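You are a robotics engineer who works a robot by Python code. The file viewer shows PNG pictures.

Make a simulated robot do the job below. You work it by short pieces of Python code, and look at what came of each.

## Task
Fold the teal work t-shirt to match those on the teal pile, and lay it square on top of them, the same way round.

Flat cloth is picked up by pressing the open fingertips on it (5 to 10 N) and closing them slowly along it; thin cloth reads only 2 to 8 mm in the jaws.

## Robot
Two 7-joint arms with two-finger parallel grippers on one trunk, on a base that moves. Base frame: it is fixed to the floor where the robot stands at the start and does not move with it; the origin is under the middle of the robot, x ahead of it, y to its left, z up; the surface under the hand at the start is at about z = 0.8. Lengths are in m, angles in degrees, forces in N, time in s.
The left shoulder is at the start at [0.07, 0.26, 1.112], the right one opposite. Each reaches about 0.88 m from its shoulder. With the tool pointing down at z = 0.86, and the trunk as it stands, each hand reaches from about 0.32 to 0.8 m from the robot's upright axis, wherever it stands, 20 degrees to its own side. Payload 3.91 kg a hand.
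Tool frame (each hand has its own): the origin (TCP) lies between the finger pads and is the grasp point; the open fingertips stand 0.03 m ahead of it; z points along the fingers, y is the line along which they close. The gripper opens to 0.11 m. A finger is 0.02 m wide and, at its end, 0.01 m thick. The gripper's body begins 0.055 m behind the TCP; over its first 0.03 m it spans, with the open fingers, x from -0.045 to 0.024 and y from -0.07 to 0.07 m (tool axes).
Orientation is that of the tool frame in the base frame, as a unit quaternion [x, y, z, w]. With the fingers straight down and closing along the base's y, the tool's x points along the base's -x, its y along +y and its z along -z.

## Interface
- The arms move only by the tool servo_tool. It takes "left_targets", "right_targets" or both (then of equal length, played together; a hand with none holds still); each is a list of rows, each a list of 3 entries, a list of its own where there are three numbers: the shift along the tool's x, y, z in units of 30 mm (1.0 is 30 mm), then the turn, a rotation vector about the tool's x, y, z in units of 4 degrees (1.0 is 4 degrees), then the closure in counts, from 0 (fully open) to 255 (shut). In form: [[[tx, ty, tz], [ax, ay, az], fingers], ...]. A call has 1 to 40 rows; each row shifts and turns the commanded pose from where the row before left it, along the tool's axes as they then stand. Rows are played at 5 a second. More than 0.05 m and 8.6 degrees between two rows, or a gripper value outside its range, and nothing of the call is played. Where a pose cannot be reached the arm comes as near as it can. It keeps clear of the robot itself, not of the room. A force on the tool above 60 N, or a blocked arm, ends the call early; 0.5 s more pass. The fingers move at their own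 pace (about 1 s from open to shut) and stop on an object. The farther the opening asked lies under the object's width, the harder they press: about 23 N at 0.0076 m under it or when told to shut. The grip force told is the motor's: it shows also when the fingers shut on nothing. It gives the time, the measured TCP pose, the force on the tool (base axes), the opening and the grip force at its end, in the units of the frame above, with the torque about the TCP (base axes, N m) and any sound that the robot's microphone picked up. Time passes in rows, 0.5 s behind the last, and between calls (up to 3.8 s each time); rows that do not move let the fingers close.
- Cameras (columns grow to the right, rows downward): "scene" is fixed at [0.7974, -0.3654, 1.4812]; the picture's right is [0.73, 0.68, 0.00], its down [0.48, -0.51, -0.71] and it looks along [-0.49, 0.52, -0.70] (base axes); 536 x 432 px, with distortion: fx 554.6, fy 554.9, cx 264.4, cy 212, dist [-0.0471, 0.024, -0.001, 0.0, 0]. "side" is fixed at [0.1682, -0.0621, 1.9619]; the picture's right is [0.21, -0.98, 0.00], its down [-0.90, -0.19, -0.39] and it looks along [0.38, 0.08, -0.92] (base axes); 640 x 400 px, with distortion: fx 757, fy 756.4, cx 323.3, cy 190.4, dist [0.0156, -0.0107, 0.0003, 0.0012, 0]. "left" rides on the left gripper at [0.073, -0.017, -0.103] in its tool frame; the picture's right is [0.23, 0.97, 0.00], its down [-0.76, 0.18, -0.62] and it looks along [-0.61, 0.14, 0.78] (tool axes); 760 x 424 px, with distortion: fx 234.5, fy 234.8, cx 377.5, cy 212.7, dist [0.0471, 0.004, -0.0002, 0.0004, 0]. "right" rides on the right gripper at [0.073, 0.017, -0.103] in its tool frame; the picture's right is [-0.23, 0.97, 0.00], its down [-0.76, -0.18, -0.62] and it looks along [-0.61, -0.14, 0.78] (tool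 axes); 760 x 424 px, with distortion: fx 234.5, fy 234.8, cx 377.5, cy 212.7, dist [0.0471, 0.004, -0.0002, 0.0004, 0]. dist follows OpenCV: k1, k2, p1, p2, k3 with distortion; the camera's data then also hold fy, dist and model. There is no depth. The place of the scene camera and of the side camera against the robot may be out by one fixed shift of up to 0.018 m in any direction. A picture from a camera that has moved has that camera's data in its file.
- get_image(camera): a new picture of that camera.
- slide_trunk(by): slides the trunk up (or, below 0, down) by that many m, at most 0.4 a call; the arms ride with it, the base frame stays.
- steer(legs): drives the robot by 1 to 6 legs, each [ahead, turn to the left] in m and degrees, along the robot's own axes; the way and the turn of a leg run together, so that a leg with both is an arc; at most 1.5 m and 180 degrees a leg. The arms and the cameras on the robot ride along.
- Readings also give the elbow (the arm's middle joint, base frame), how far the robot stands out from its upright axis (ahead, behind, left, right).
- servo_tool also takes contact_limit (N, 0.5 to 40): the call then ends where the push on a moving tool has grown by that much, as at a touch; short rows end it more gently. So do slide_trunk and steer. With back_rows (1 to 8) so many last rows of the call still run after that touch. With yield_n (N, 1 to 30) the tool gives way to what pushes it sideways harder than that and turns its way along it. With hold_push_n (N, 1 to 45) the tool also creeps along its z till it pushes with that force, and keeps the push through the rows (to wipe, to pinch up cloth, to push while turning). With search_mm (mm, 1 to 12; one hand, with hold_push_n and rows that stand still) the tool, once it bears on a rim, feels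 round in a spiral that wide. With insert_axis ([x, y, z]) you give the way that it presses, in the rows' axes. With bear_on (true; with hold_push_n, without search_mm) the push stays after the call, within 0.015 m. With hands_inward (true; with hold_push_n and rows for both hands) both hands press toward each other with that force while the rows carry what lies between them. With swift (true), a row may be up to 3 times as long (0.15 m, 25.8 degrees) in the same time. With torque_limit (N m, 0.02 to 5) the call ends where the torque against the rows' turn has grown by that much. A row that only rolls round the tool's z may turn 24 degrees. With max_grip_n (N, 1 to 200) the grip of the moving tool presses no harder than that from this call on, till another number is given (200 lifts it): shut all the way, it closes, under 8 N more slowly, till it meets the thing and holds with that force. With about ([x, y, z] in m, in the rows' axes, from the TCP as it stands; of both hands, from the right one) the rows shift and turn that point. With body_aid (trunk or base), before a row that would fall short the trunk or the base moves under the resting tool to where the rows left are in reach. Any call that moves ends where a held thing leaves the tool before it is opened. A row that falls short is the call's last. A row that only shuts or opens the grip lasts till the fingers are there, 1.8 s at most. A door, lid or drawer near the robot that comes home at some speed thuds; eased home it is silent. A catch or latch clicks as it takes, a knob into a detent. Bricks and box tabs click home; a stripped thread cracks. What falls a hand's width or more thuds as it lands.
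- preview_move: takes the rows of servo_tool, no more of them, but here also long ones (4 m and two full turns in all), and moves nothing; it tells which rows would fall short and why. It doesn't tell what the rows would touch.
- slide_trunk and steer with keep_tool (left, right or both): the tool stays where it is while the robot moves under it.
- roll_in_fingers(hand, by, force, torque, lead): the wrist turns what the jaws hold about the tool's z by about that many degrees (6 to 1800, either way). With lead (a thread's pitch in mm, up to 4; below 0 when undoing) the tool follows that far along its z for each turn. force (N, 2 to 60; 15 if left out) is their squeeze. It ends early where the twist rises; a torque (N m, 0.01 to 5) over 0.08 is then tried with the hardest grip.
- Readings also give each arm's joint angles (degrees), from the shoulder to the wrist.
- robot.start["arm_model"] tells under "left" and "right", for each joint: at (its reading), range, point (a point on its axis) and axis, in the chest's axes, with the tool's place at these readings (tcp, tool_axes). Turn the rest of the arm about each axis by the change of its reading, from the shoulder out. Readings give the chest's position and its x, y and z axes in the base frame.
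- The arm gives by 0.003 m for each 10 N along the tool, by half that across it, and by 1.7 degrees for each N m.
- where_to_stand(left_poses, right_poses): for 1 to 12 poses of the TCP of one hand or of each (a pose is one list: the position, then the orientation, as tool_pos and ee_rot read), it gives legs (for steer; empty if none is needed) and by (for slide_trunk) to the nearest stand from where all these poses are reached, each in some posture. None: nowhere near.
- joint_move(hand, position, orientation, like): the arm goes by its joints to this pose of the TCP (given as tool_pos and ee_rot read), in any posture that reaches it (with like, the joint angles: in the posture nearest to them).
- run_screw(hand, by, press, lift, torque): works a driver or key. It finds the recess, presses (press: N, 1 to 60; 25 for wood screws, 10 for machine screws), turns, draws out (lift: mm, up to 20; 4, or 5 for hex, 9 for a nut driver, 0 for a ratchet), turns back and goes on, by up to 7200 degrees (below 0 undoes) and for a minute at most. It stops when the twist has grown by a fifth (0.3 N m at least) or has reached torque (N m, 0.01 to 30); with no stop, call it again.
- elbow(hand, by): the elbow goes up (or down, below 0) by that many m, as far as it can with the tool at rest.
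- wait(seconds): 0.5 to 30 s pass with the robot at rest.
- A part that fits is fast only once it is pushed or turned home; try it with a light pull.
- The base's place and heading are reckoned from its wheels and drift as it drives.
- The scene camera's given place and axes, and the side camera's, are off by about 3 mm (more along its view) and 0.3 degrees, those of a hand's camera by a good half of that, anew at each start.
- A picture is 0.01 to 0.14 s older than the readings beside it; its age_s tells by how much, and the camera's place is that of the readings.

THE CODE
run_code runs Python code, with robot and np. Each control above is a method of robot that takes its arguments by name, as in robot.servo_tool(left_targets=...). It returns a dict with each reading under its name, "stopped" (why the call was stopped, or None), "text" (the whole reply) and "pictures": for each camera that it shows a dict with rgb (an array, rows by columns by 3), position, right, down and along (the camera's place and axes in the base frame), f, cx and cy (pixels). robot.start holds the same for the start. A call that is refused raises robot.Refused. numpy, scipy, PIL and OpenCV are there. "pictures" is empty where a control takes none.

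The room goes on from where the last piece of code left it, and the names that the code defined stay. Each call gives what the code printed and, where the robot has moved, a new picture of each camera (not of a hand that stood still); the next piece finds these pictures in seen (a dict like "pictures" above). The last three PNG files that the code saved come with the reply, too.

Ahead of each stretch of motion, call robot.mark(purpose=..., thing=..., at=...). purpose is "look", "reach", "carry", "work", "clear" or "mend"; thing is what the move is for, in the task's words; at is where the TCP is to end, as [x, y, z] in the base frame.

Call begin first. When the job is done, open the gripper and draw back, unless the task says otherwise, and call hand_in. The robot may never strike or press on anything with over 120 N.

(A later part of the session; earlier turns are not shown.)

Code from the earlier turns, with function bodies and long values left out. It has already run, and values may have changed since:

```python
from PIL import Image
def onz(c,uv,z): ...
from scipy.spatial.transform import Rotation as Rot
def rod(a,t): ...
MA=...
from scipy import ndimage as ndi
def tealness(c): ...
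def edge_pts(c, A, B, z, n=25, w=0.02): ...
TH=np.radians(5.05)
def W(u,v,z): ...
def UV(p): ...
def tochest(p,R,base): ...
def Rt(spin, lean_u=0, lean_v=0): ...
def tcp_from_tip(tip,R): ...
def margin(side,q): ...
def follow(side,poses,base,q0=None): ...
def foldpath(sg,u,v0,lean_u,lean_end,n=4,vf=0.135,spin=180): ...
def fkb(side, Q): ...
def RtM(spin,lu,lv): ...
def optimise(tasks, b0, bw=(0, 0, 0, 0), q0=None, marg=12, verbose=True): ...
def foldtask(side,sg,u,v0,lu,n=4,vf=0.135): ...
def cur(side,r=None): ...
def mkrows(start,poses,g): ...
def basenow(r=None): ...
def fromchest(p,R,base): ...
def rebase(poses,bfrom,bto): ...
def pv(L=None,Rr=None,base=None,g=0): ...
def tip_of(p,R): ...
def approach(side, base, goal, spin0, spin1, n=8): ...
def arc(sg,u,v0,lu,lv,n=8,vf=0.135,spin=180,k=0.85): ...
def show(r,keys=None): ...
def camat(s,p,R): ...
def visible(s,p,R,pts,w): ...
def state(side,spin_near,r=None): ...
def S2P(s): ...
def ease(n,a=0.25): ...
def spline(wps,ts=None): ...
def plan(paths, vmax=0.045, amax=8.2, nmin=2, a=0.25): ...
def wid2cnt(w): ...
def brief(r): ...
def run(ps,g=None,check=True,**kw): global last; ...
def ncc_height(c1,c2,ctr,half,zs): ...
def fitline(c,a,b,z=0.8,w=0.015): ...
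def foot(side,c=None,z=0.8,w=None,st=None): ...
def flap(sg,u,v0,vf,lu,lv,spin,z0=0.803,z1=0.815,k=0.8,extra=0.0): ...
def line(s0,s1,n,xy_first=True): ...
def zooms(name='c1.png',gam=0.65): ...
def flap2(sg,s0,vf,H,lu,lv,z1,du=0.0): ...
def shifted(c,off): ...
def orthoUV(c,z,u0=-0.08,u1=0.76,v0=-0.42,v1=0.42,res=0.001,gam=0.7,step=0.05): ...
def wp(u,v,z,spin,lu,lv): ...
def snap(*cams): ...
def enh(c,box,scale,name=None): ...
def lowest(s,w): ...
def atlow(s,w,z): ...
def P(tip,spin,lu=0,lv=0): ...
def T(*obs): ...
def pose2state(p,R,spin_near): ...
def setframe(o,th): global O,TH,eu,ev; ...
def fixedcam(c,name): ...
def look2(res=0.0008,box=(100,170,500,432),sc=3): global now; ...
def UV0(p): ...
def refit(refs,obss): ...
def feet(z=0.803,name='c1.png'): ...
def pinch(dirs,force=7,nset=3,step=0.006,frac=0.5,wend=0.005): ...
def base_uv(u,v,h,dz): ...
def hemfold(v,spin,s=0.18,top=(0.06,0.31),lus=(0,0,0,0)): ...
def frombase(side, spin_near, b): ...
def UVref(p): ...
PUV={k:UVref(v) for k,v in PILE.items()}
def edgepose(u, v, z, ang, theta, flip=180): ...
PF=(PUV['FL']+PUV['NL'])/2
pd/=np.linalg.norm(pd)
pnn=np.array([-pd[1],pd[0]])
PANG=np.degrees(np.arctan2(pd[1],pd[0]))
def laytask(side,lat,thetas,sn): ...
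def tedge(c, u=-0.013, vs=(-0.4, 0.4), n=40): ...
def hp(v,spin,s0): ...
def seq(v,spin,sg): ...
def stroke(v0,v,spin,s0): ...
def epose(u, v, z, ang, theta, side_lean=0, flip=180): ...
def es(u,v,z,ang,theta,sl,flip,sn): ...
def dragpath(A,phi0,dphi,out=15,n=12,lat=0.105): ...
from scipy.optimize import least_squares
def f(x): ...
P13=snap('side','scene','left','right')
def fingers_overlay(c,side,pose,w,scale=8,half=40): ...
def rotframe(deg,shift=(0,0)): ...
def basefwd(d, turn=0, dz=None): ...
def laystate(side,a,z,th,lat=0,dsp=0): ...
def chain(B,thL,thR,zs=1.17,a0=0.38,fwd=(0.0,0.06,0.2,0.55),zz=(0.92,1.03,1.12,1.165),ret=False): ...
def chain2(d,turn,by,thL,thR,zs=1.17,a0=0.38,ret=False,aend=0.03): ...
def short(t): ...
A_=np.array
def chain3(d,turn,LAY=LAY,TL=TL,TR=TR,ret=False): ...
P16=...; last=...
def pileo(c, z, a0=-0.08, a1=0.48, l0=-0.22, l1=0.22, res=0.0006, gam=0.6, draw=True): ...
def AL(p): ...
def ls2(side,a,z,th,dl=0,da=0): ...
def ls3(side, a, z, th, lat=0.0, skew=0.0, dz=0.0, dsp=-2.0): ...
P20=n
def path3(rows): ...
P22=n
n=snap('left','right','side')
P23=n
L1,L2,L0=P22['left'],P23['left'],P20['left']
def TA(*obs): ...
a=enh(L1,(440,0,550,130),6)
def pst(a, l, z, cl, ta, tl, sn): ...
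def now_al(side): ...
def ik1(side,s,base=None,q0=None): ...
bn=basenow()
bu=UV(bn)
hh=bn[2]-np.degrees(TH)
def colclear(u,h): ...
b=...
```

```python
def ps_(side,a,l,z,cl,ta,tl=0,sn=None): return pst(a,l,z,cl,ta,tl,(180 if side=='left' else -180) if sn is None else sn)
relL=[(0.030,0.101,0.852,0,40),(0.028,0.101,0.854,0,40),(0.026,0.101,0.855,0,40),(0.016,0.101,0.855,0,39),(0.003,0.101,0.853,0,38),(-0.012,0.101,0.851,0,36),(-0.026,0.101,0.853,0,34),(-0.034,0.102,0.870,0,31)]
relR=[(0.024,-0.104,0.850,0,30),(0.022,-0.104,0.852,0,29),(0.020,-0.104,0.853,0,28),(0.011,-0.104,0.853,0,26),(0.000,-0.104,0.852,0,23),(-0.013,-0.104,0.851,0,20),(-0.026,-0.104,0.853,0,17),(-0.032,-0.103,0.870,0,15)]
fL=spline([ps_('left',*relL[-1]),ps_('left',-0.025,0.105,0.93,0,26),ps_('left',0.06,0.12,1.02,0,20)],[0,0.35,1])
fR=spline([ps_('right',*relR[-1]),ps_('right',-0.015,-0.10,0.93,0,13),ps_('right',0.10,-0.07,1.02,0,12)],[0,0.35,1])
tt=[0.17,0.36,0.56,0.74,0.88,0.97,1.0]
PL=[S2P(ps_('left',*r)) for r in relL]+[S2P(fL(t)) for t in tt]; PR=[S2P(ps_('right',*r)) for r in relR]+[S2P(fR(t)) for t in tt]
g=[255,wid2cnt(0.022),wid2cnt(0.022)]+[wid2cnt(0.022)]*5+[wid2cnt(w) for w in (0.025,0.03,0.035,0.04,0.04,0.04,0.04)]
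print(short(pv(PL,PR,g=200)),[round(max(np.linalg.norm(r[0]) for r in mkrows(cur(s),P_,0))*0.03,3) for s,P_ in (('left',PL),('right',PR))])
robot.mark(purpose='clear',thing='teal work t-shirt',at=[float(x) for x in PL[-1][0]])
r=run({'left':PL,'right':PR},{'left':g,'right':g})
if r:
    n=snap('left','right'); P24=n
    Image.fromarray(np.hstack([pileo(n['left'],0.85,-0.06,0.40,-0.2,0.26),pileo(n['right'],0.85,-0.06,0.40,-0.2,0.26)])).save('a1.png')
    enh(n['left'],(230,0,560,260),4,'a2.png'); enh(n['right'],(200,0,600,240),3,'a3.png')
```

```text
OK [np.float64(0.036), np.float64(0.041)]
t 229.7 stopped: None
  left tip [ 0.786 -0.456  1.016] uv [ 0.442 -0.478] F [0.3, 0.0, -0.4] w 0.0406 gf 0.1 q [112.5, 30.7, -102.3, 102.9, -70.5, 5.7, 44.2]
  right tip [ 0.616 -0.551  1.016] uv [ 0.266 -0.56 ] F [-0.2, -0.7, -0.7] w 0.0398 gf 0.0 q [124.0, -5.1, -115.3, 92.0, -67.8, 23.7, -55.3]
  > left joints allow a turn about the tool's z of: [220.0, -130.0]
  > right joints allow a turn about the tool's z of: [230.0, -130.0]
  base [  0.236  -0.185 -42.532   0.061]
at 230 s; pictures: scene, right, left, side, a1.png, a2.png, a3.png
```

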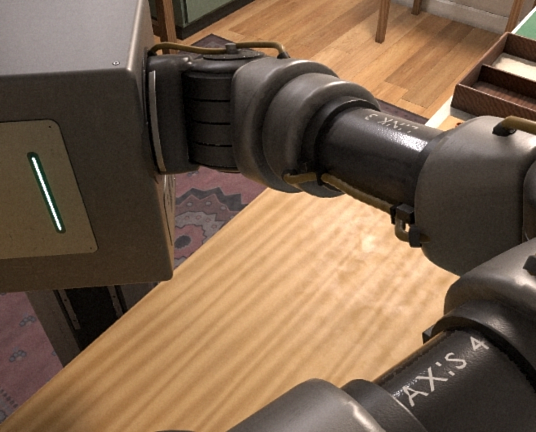

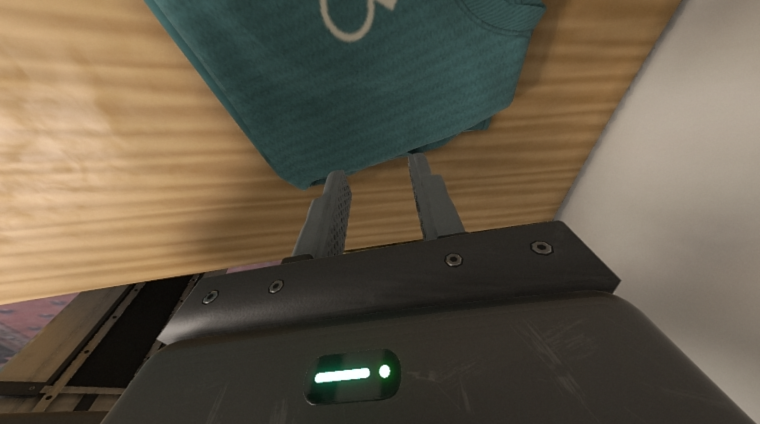

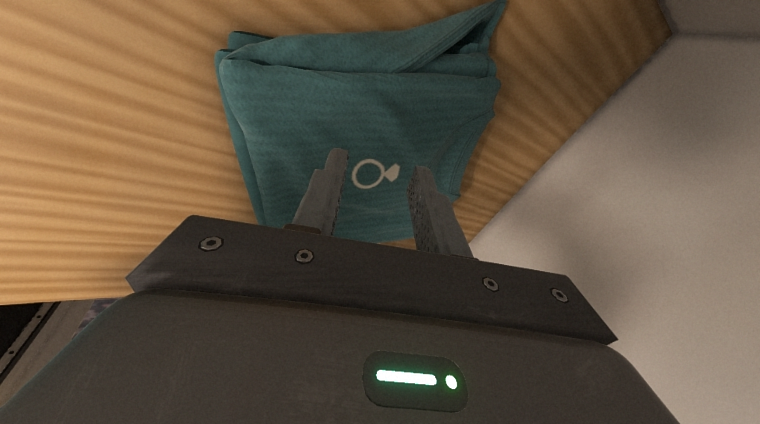

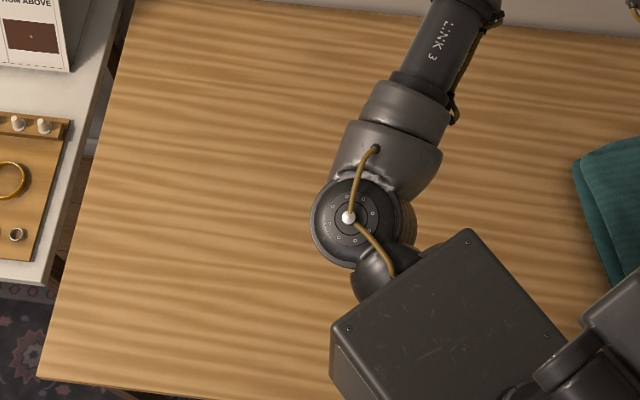

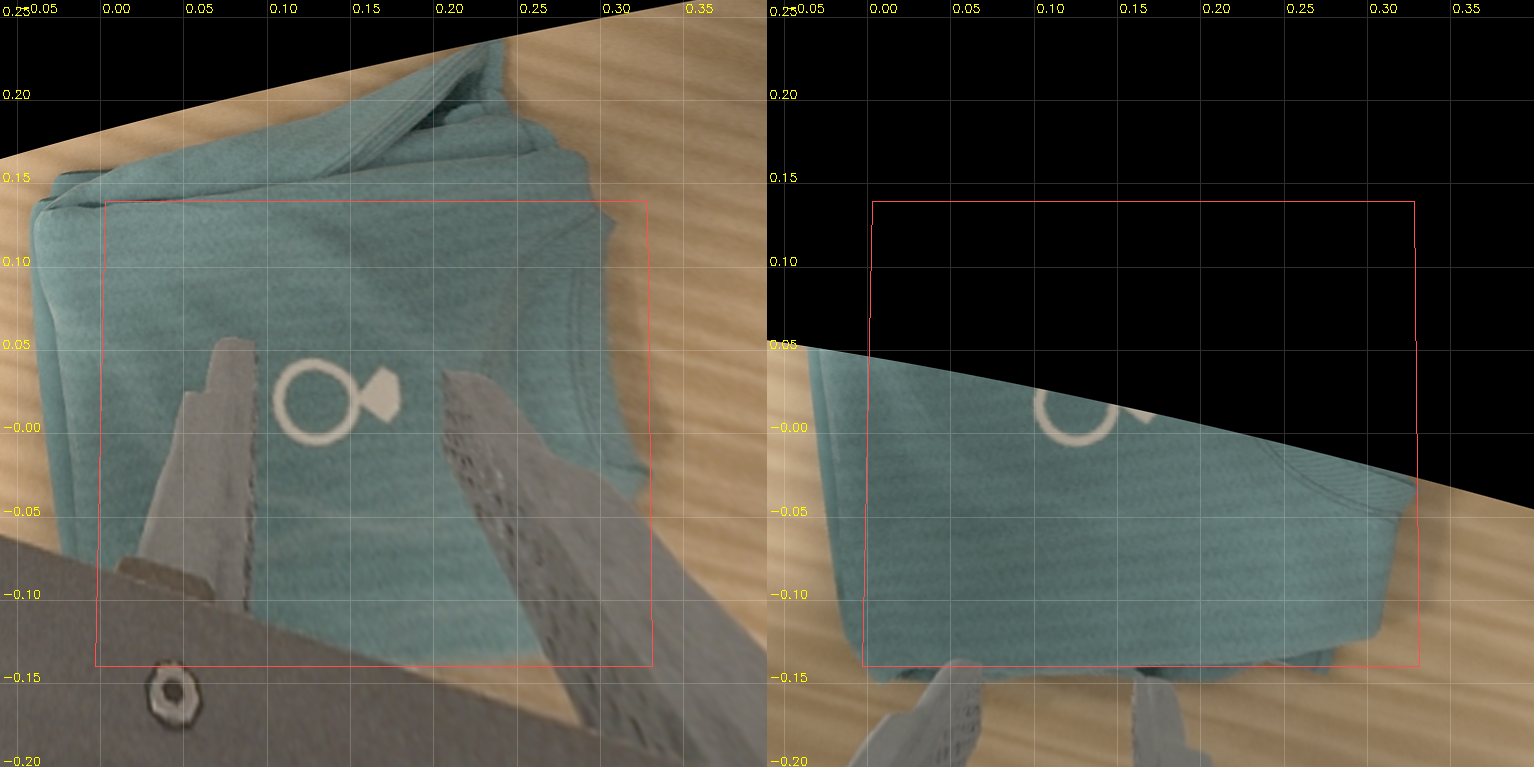

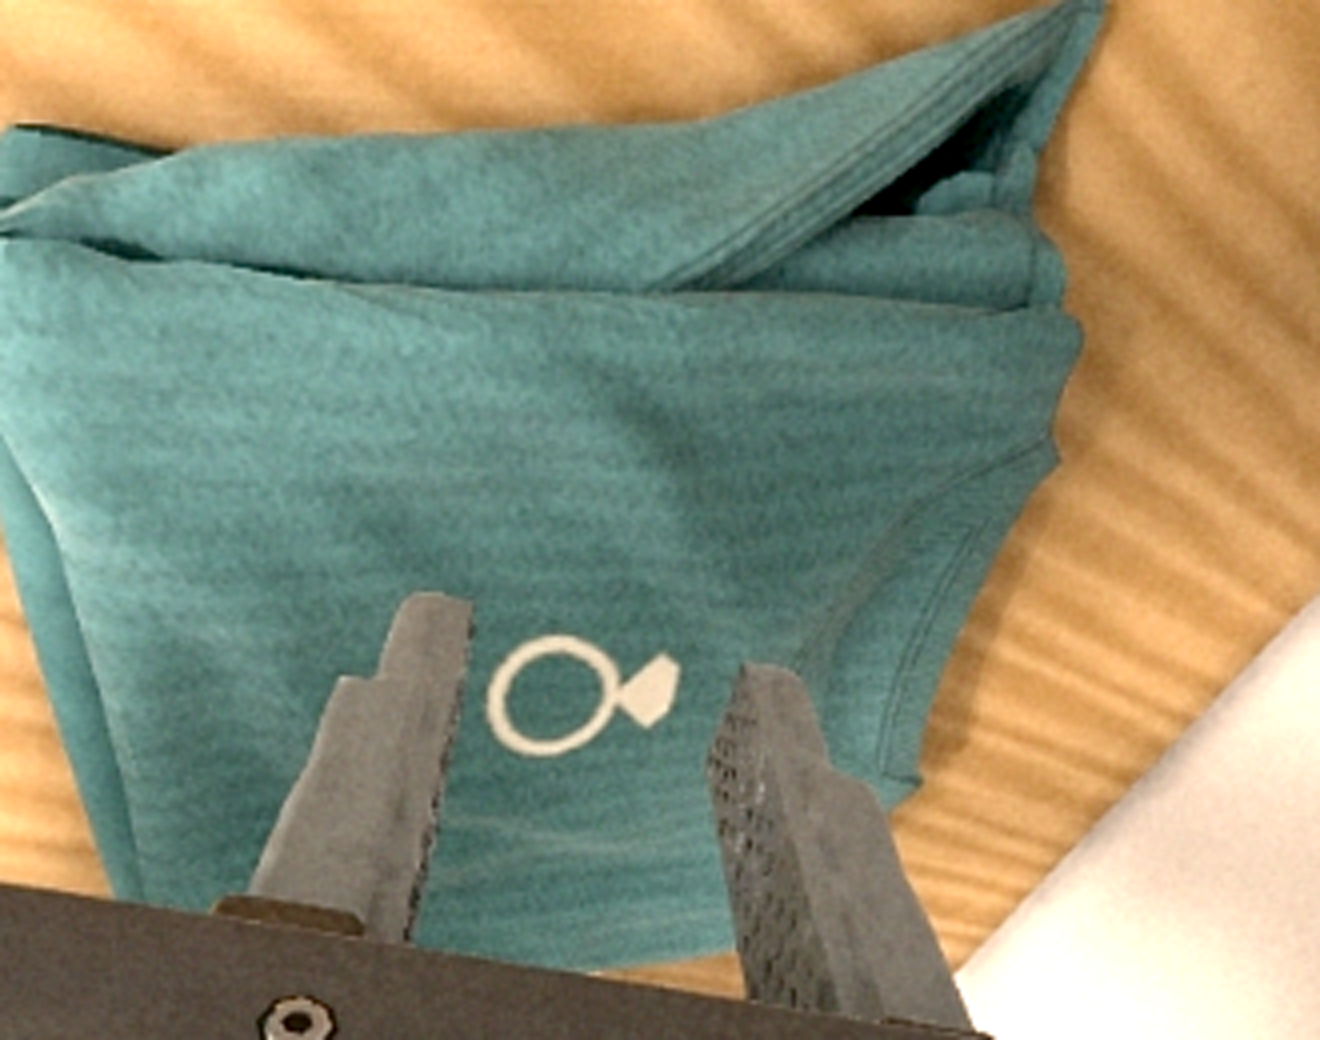

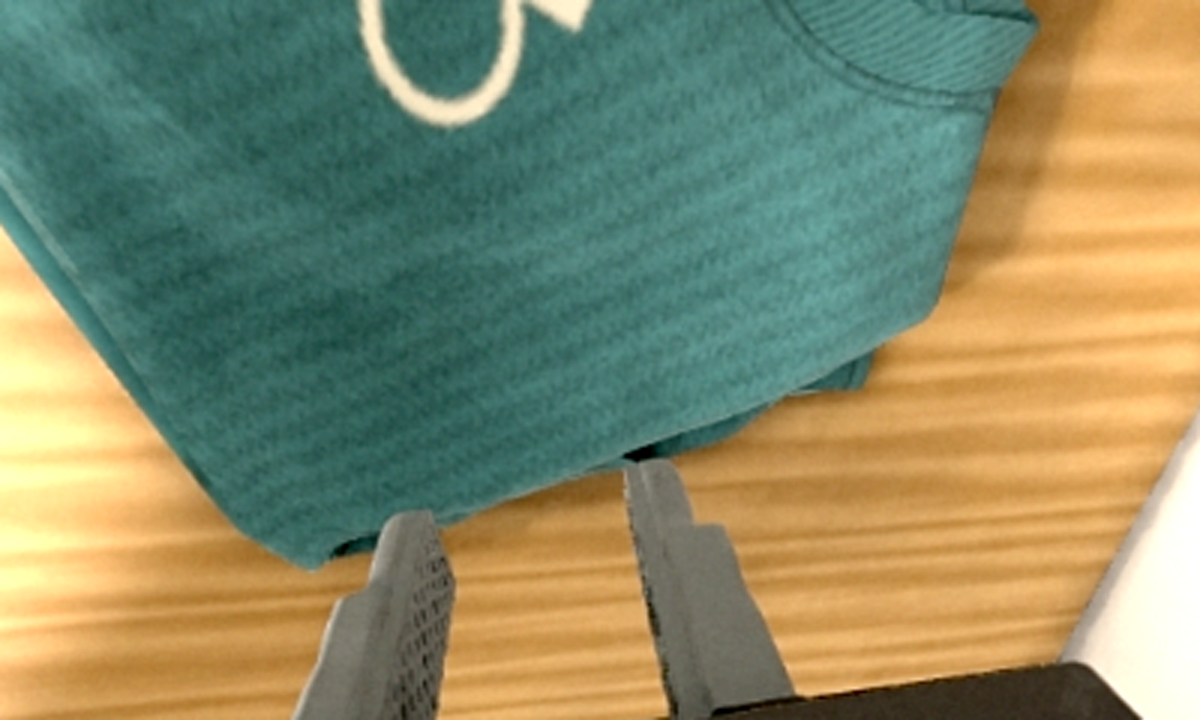

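```python
n=snap('side'); s1=P16['side'] if 'side' in P16 else None
a=enh(P13['side'],(550,120,640,300),5); b=enh(n['side'],(550,120,640,300),5); c_=enh(P23['side'],(550,120,640,300),5)
Image.fromarray(np.hstack([a,c_,b])).save('a1.png')
cs=fixedcam(n['side'],'side'); L3,R3=P24['left'],P24['right']
for s in ('left','right'): print(s,AL(np.r_[UV(P24[s]['position']),P24[s]['position'][2]]))
enh(L3,(200,10,300,110),9,'a2.png'); enh(R3,(250,110,350,210),9,'a3.png')
print('ring bottom',TA((L3,A_([369,189.])),(R3,A_([349,41.]))))
print('near collar tip',TA((L3,A_([460,195.])),(R3,A_([546,8.]))))
```

```text
left [0.002 0.194 1.136]
right [0.091 0.003 1.151]
ring bottom (array([ 0.125, -0.003,  0.862]), np.float64(6.7))
near collar tip (array([ 0.346, -0.035,  0.834]), np.float64(1.9))
at 230 s; pictures: a1.png, a2.png, a3.png
```

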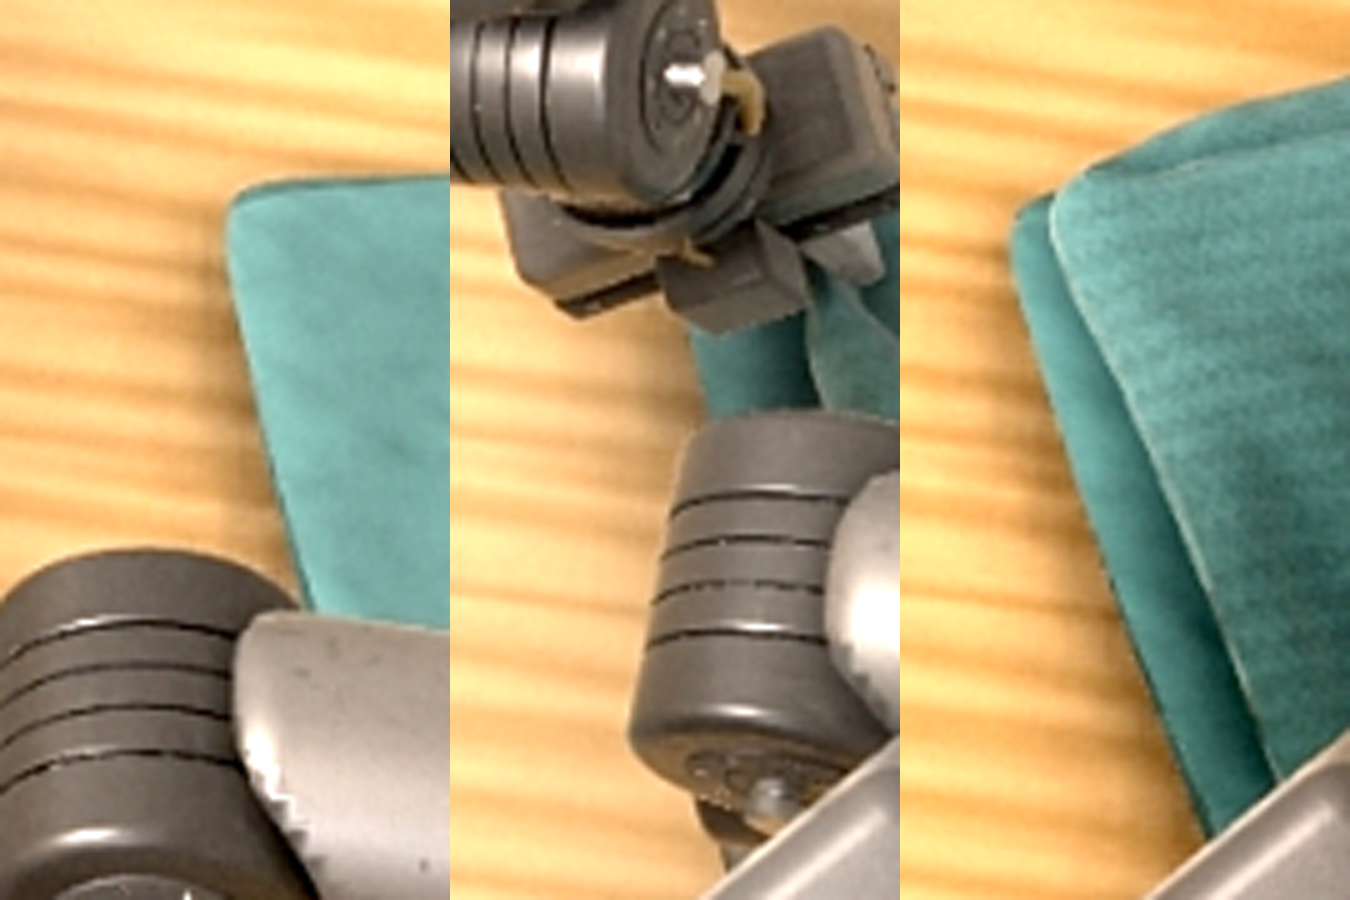

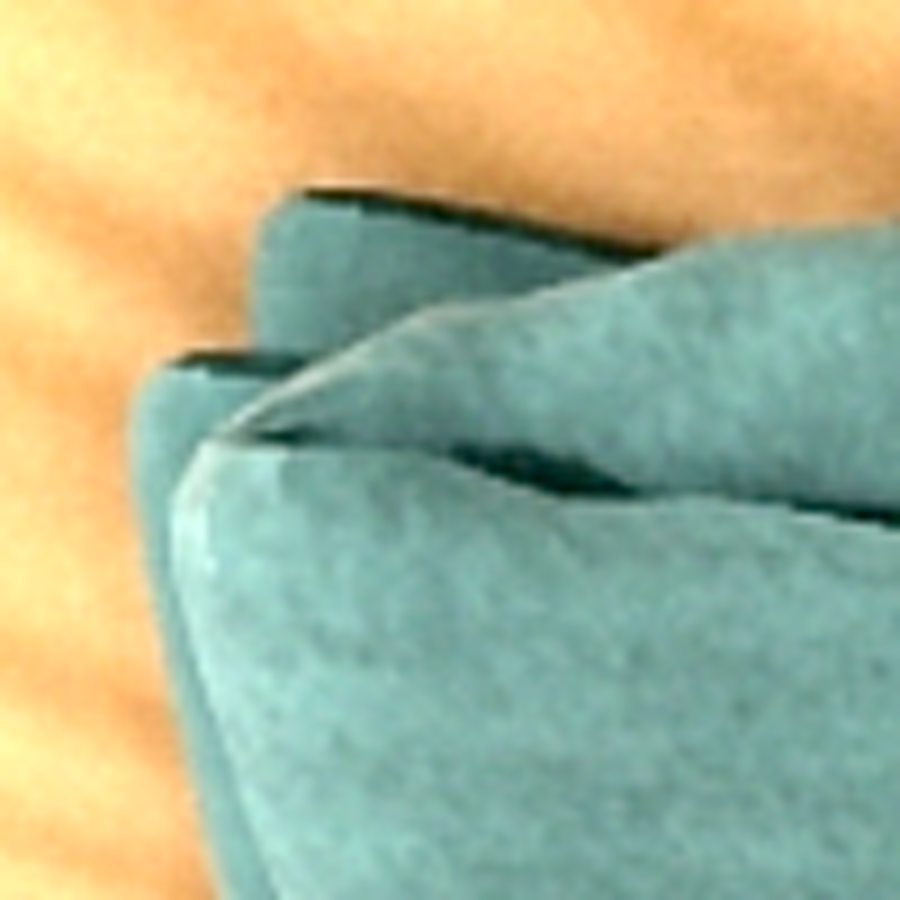

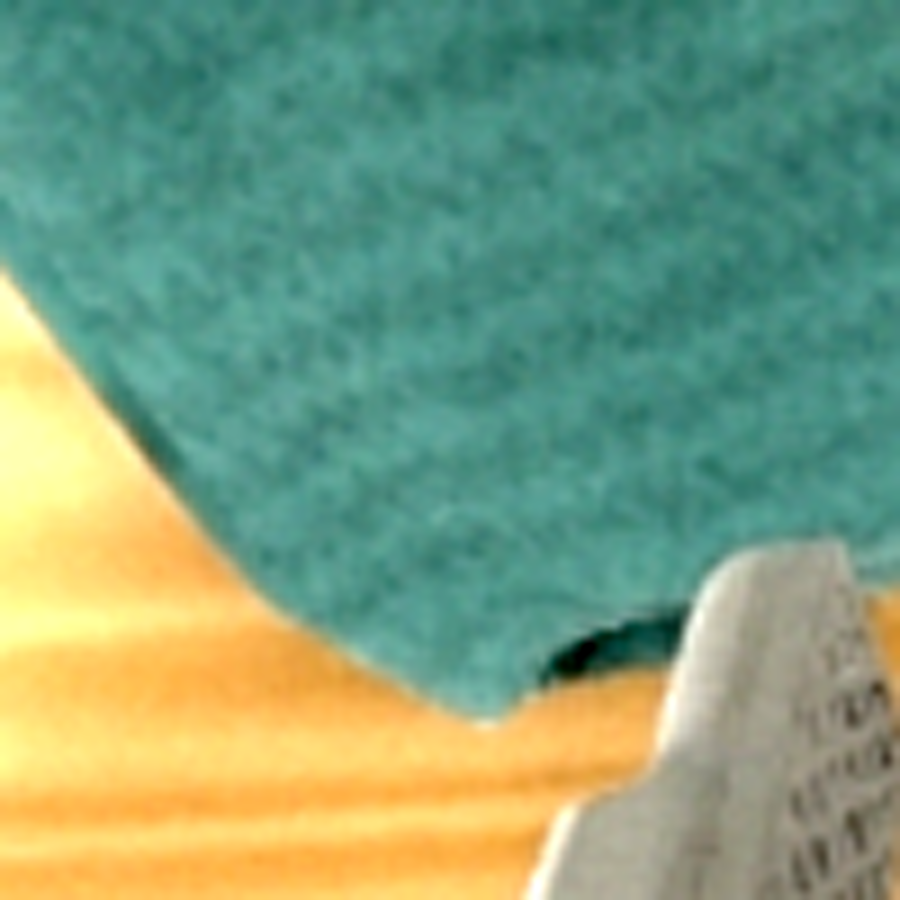

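```python
def pedge(c,rows):
    im=c['rgb'].astype(float); Tn=ndi.gaussian_filter(im[...,0]-im[...,2],0.5); out=[]
    for y in rows:
        v=Tn[y,560:635]; k=np.where((v[:-1]>8)&(v[1:]<=8))[0]
        if len(k): k=k[0]; out.append((560+k+(v[k]-8)/(v[k]-v[k+1]),y))
    return np.array(out)
e0=pedge(P22['side'] if 'side' in P22 else P13['side'],range(172,226,4)); e1=pedge(n['side'],range(180,280,4))
X0=np.array([AL(UV(onz(cs,p,0.828))) for p in e0]); X1=np.array([AL(UV(onz(cs,p,0.828))) for p in e1])
f0=np.polyfit(X0[:,1],X0[:,0],1); f1=np.polyfit(X1[:,1],X1[:,0],1); print(f0,f1,np.degrees(np.arctan(f0[0])),np.degrees(np.arctan(f1[0])))
c0=AL(UV(onz(cs,A_([550+236/5,120+195/5]),0.828))); c1=AL(UV(onz(cs,A_([550+120/5,120+212/5]),0.828))); print(c0,c1)
print('L top corner',AL(UV(onz(L3,A_([200+170/9,10+360/9]),0.828))),'low',AL(UV(onz(L3,A_([200+300/9,10+192/9]),0.812))))
dth=np.arctan(f0[0])-np.arctan(f1[0]); Rm=np.array([[np.cos(dth),-np.sin(dth)],[np.sin(dth),np.cos(dth)]])
ctr0=np.array([0.165,0.005]); ctr1=c1+Rm@(ctr0-c0); print('turn',np.degrees(dth),'centre shift',ctr1-ctr0,np.linalg.norm(ctr1-ctr0))
for k,p in (('NL',[0,-0.14]),('NR',[0.325,-0.13]),('FR',[0.32,0.152])): print(k,c1+Rm@(np.array(p)-c0)-p)
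```

```text
[ 0.058 -0.019] [-0.069 -0.044] 3.2987459478010104 -3.951928555636497
[-0.002  0.138] [-0.042  0.136]
L top corner [-0.04   0.135] low [-0.027  0.15 ]
turn 7.250674503437508 centre shift [-0.024  0.02 ] 0.03136931284971827
NL [-0.004  0.001]
NR [-0.008  0.042]
FR [-0.044  0.039]
at 230 s; pictures: none, as the robot has not moved
```

```python
OLD=dict(PF=PF.copy(),pd=pd.copy(),pnn=pnn.copy(),PANG=PANG,PUV=dict(PUV))
def old2uv(p): return OLD['PF']+p[0]*OLD['pd']+p[1]*OLD['pnn']
top0={'FL':(-0.004,0.136),'NL':(-0.012,-0.139),'NR':(0.323,-0.131),'FR':(0.32,0.151)}
PILE0={k:old2uv(v) for k,v in top0.items()}
PUV={k:old2uv(c1+Rm@(np.array(v)-c0)) for k,v in top0.items()}
def setpile():
    global PF,pd,pnn,PANG
    PF=(PUV['FL']+PUV['NL'])/2; d=(PUV['FR']+PUV['NR'])/2-PF; pd=d/np.linalg.norm(d); pnn=np.array([-pd[1],pd[0]]); PANG=np.degrees(np.arctan2(pd[1],pd[0]))
setpile(); print(PUV,PF,PANG)
Image.fromarray(np.hstack([pileo(L3,0.85,-0.04,0.40,-0.2,0.26),pileo(R3,0.85,-0.04,0.40,-0.2,0.26)])).save('a1.png')
enh(L3,(380,0,530,110),8,'a2.png')
for z in (0.805,0.82,0.835): print(z,AL(UV(onz(L3,A_([506,0.]),z))),AL(UV(onz(L3,A_([488,52.]),z))),AL(UV(onz(L3,A_([496,68.]),z+0.02))),AL(UV(onz(L3,A_([500,82.]),z+0.02))))
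print(AL(np.r_[UV(L3['position']),L3['position'][2]]))
```

```text
{'FL': array([ 0.431, -0.373]), 'NL': array([ 0.171, -0.462]), 'NR': array([ 0.296, -0.773]), 'FR': array([ 0.559, -0.671])} [ 0.301 -0.417] -67.50288676283941
0.805 [0.343 0.194] [0.343 0.143] [0.349 0.128] [0.366 0.111]
0.82 [0.331 0.194] [0.331 0.145] [0.335 0.131] [0.351 0.114]
0.835 [0.318 0.194] [0.318 0.147] [0.321 0.134] [0.336 0.118]
[0.063 0.19  1.136]
at 230 s; pictures: a1.png, a2.png
```

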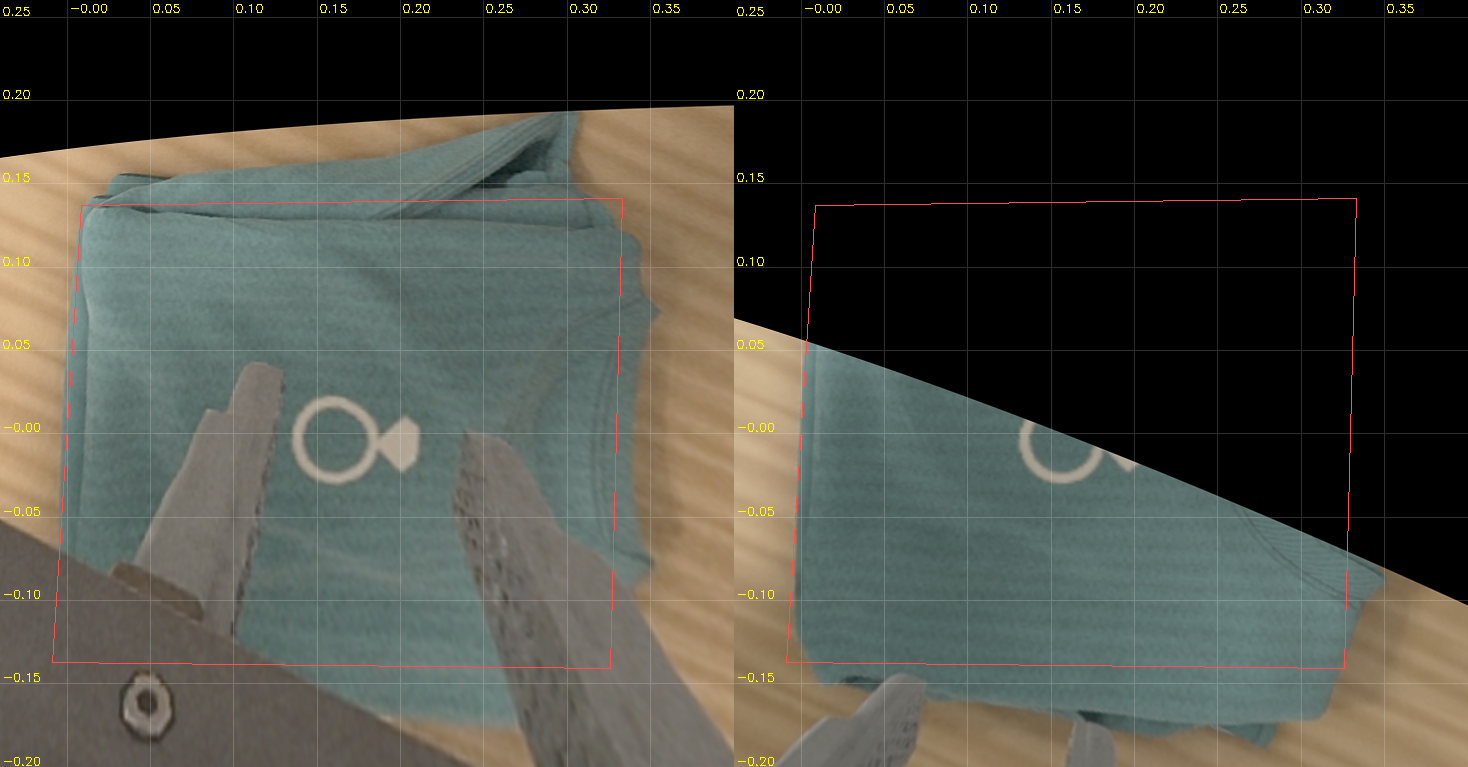

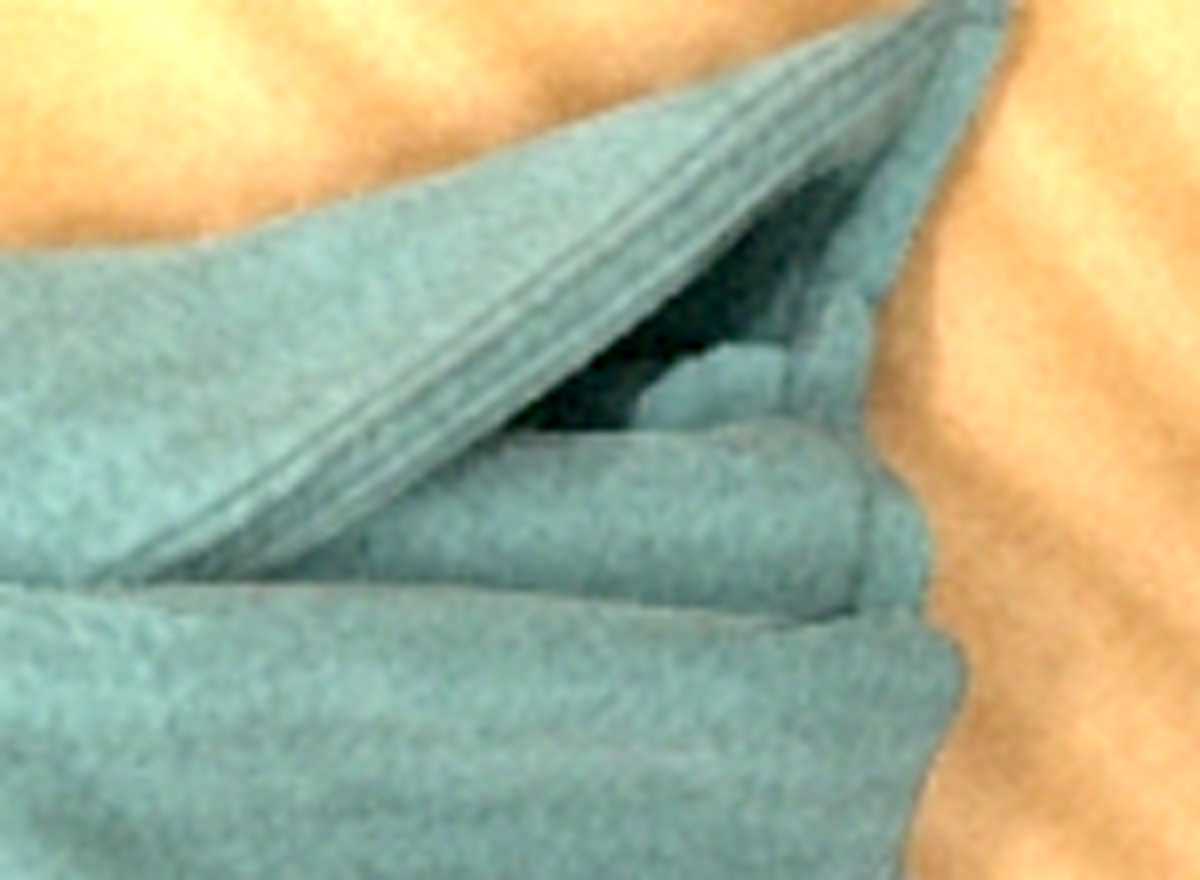

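```python
dth2=np.radians(5.7); Rm=np.array([[np.cos(dth2),-np.sin(dth2)],[np.sin(dth2),np.cos(dth2)]])
PUV={k:old2uv(c1+Rm@(np.array(v)-c0)) for k,v in top0.items()}; setpile(); print(PF,PANG,now_al('right'),now_al('left'))
s0=state('right',-180); s1=pst(0.315,-0.195,0.915,-90,3,0,-260); print(s0,s1,UV(s1))
m=s0+(s1-s0)*0.55; m[2]=0.99
robot.mark(purpose='mend',thing='teal work t-shirt (near hem flap has slipped out)',at=[float(x) for x in S2P(pst(0.31,-0.195,0.81,-90,3,0,-260))[0]])
ps=plan({'right':spline([s0,m,s1],[0,0.55,1])},vmax=0.04); print(len(ps['right']))
r=run(ps,{'right':wid2cnt(0.04)})
if r:
    n=snap('right'); P25=n; print(r['right_elbow'],AL(np.r_[UV(n['right']['position']),n['right']['position'][2]]))
    Image.fromarray(pileo(n['right'],0.83,0.0,0.42,-0.28,0.1,0.0005)).save('a1.png')
    enh(n['right'],(150,0,520,260),4,'a2.png')
```

```text
[ 0.3   -0.414] -69.05356126627693 [ 0.124 -0.084  1.016 -7.693 11.274 -1.547] [ 0.111  0.11   1.016 -7.58  19.106 -2.963]
[   0.616   -0.551    1.016 -166.998    2.587  -11.08 ] [   0.596   -0.771    0.915 -249.08     1.072   -2.802] [ 0.23  -0.778]
13
t 232.7 stopped: None
  left tip [ 0.786 -0.456  1.015] uv [ 0.442 -0.478] F [0.1, -0.3, -0.3] w 0.0406 gf 0.1 q [112.5, 30.7, -102.3, 103.0, -70.4, 5.7, 44.2]
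  right tip [ 0.595 -0.77   0.914] uv [ 0.229 -0.777] F [0.1, -0.9, 0.1] w 0.0398 gf 0.0 q [104.0, 10.2, -119.9, 61.2, -71.3, 22.4, -16.0]
  > right joints allow a turn about the tool's z of: [190.0, -170.0]
  base [  0.236  -0.185 -42.532   0.061]
[0.357, -0.704, 1.249] [ 0.38  -0.213  1.051]
at 233 s; pictures: scene, right, side, a1.png, a2.png
```

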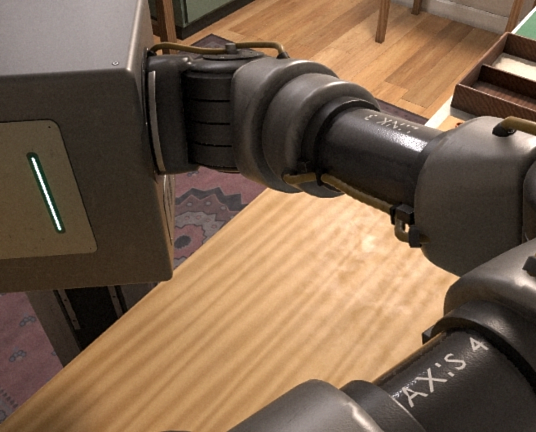

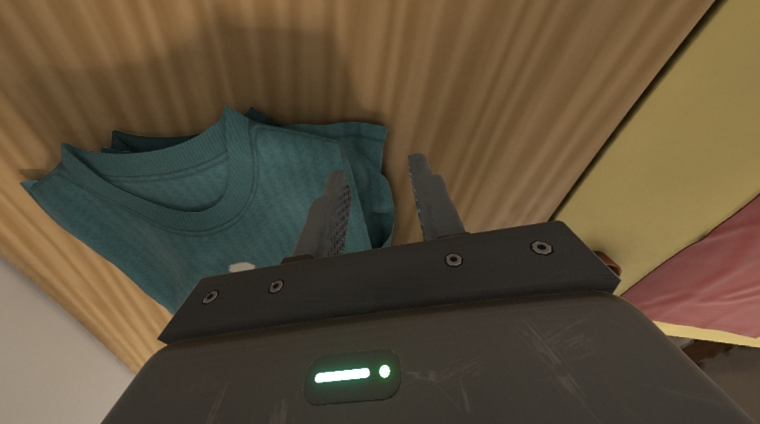

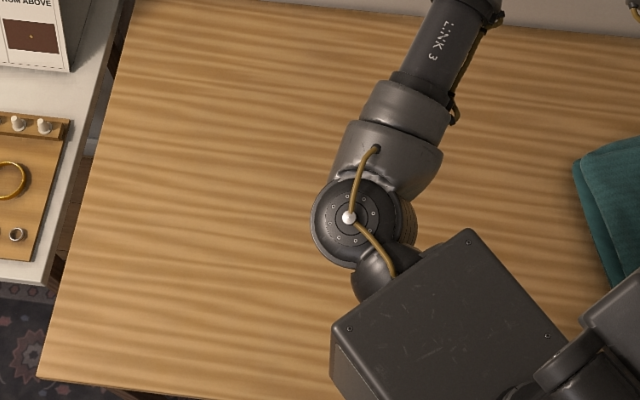

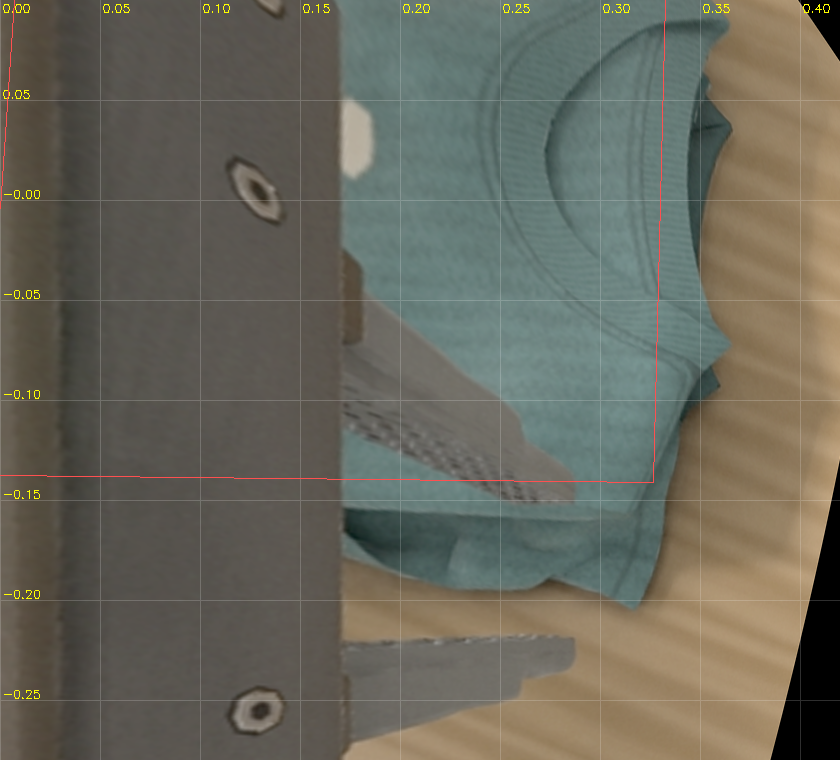

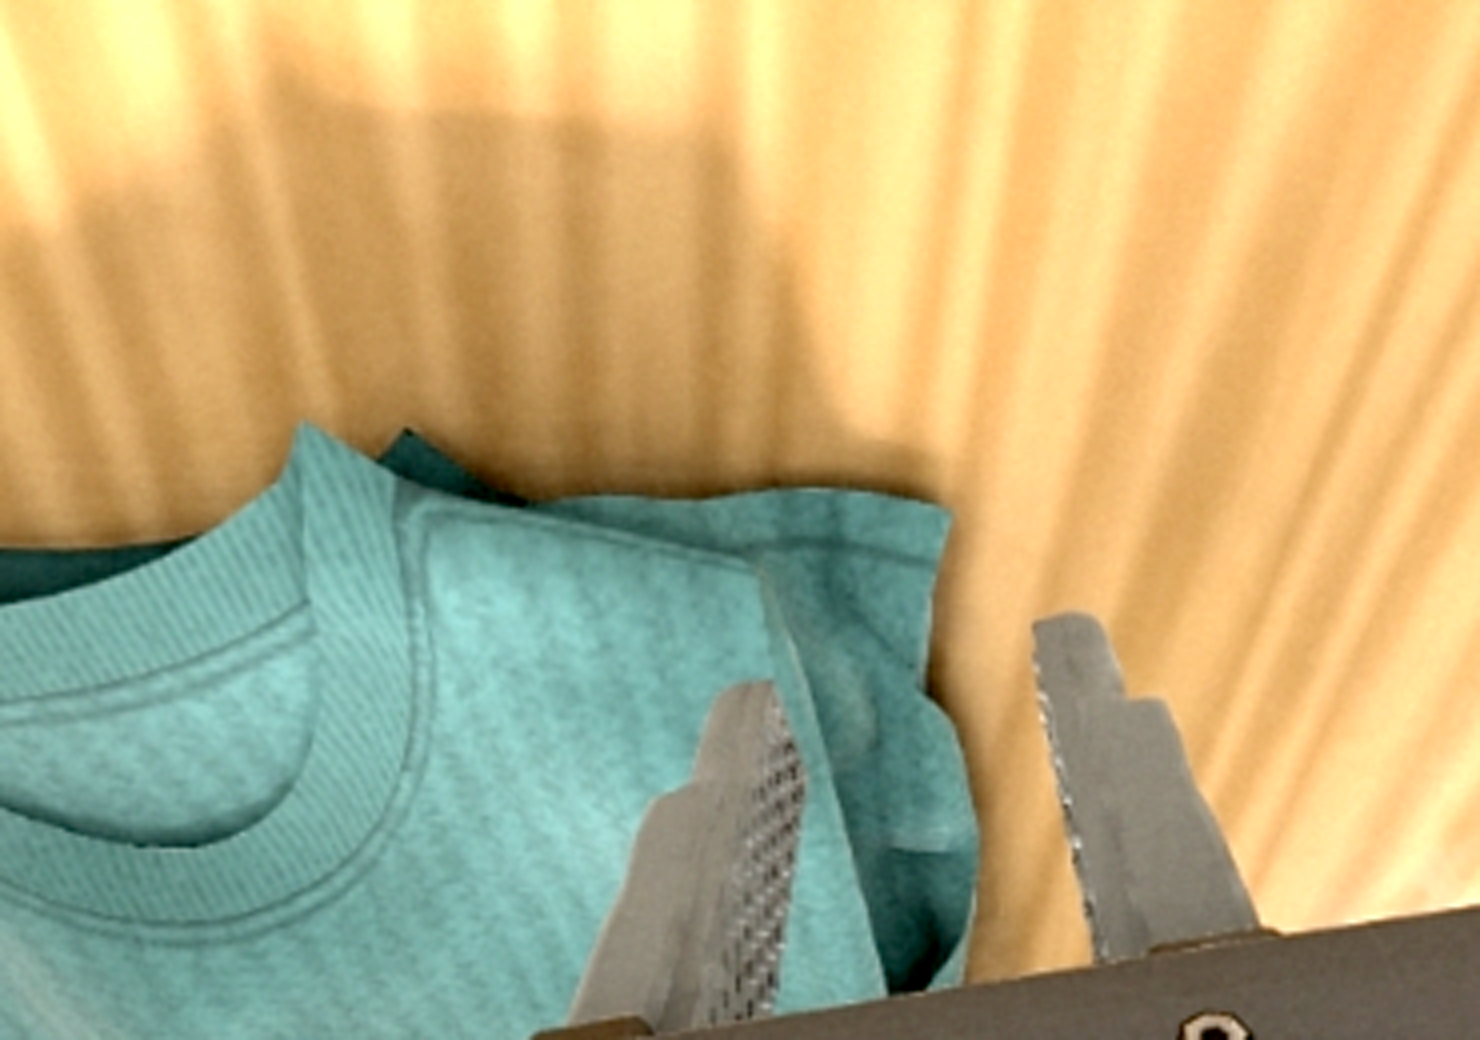

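```python
R4=P25['right']
a=enh(R4,(320,100,420,255),7); b=enh(R3,(390,85,530,185),7); 
Image.fromarray(a).save('a1.png'); Image.fromarray(b).save('a2.png')
print('hem corner',TA((R4,A_([387.5,128])),(R3,A_([488,129.5]))))
print('top A corner',TA((R4,A_([339,141.5])),(R3,A_([511.5,103.]))))
print('collar tip',TA((R4,A_([225.5,105.5])),(R3,A_([546,8.]))))
print('collar seam',TA((R4,A_([249,121])),(R3,A_([533,31.]))))
print('far collar tip',TA((R4,A_([64.5,143.5])),(L3,A_([494.5,114.5]))))
print('B tip',TA((R4,A_([20,182])),(L3,A_([500,82.]))))
enh(R4,(0,100,180,240),6,'a3.png')
```

```text
hem corner (array([ 0.311, -0.205,  0.811]), np.float64(0.7))
top A corner (array([ 0.321, -0.162,  0.85 ]), np.float64(0.8))
collar tip (array([ 0.365, -0.08 ,  0.841]), np.float64(1.6))
collar seam (array([ 0.351, -0.094,  0.844]), np.float64(2.0))
far collar tip (array([0.366, 0.078, 0.838]), np.float64(5.0))
B tip (array([0.343, 0.126, 0.851]), np.float64(2.5))
at 233 s; pictures: a1.png, a2.png, a3.png
```

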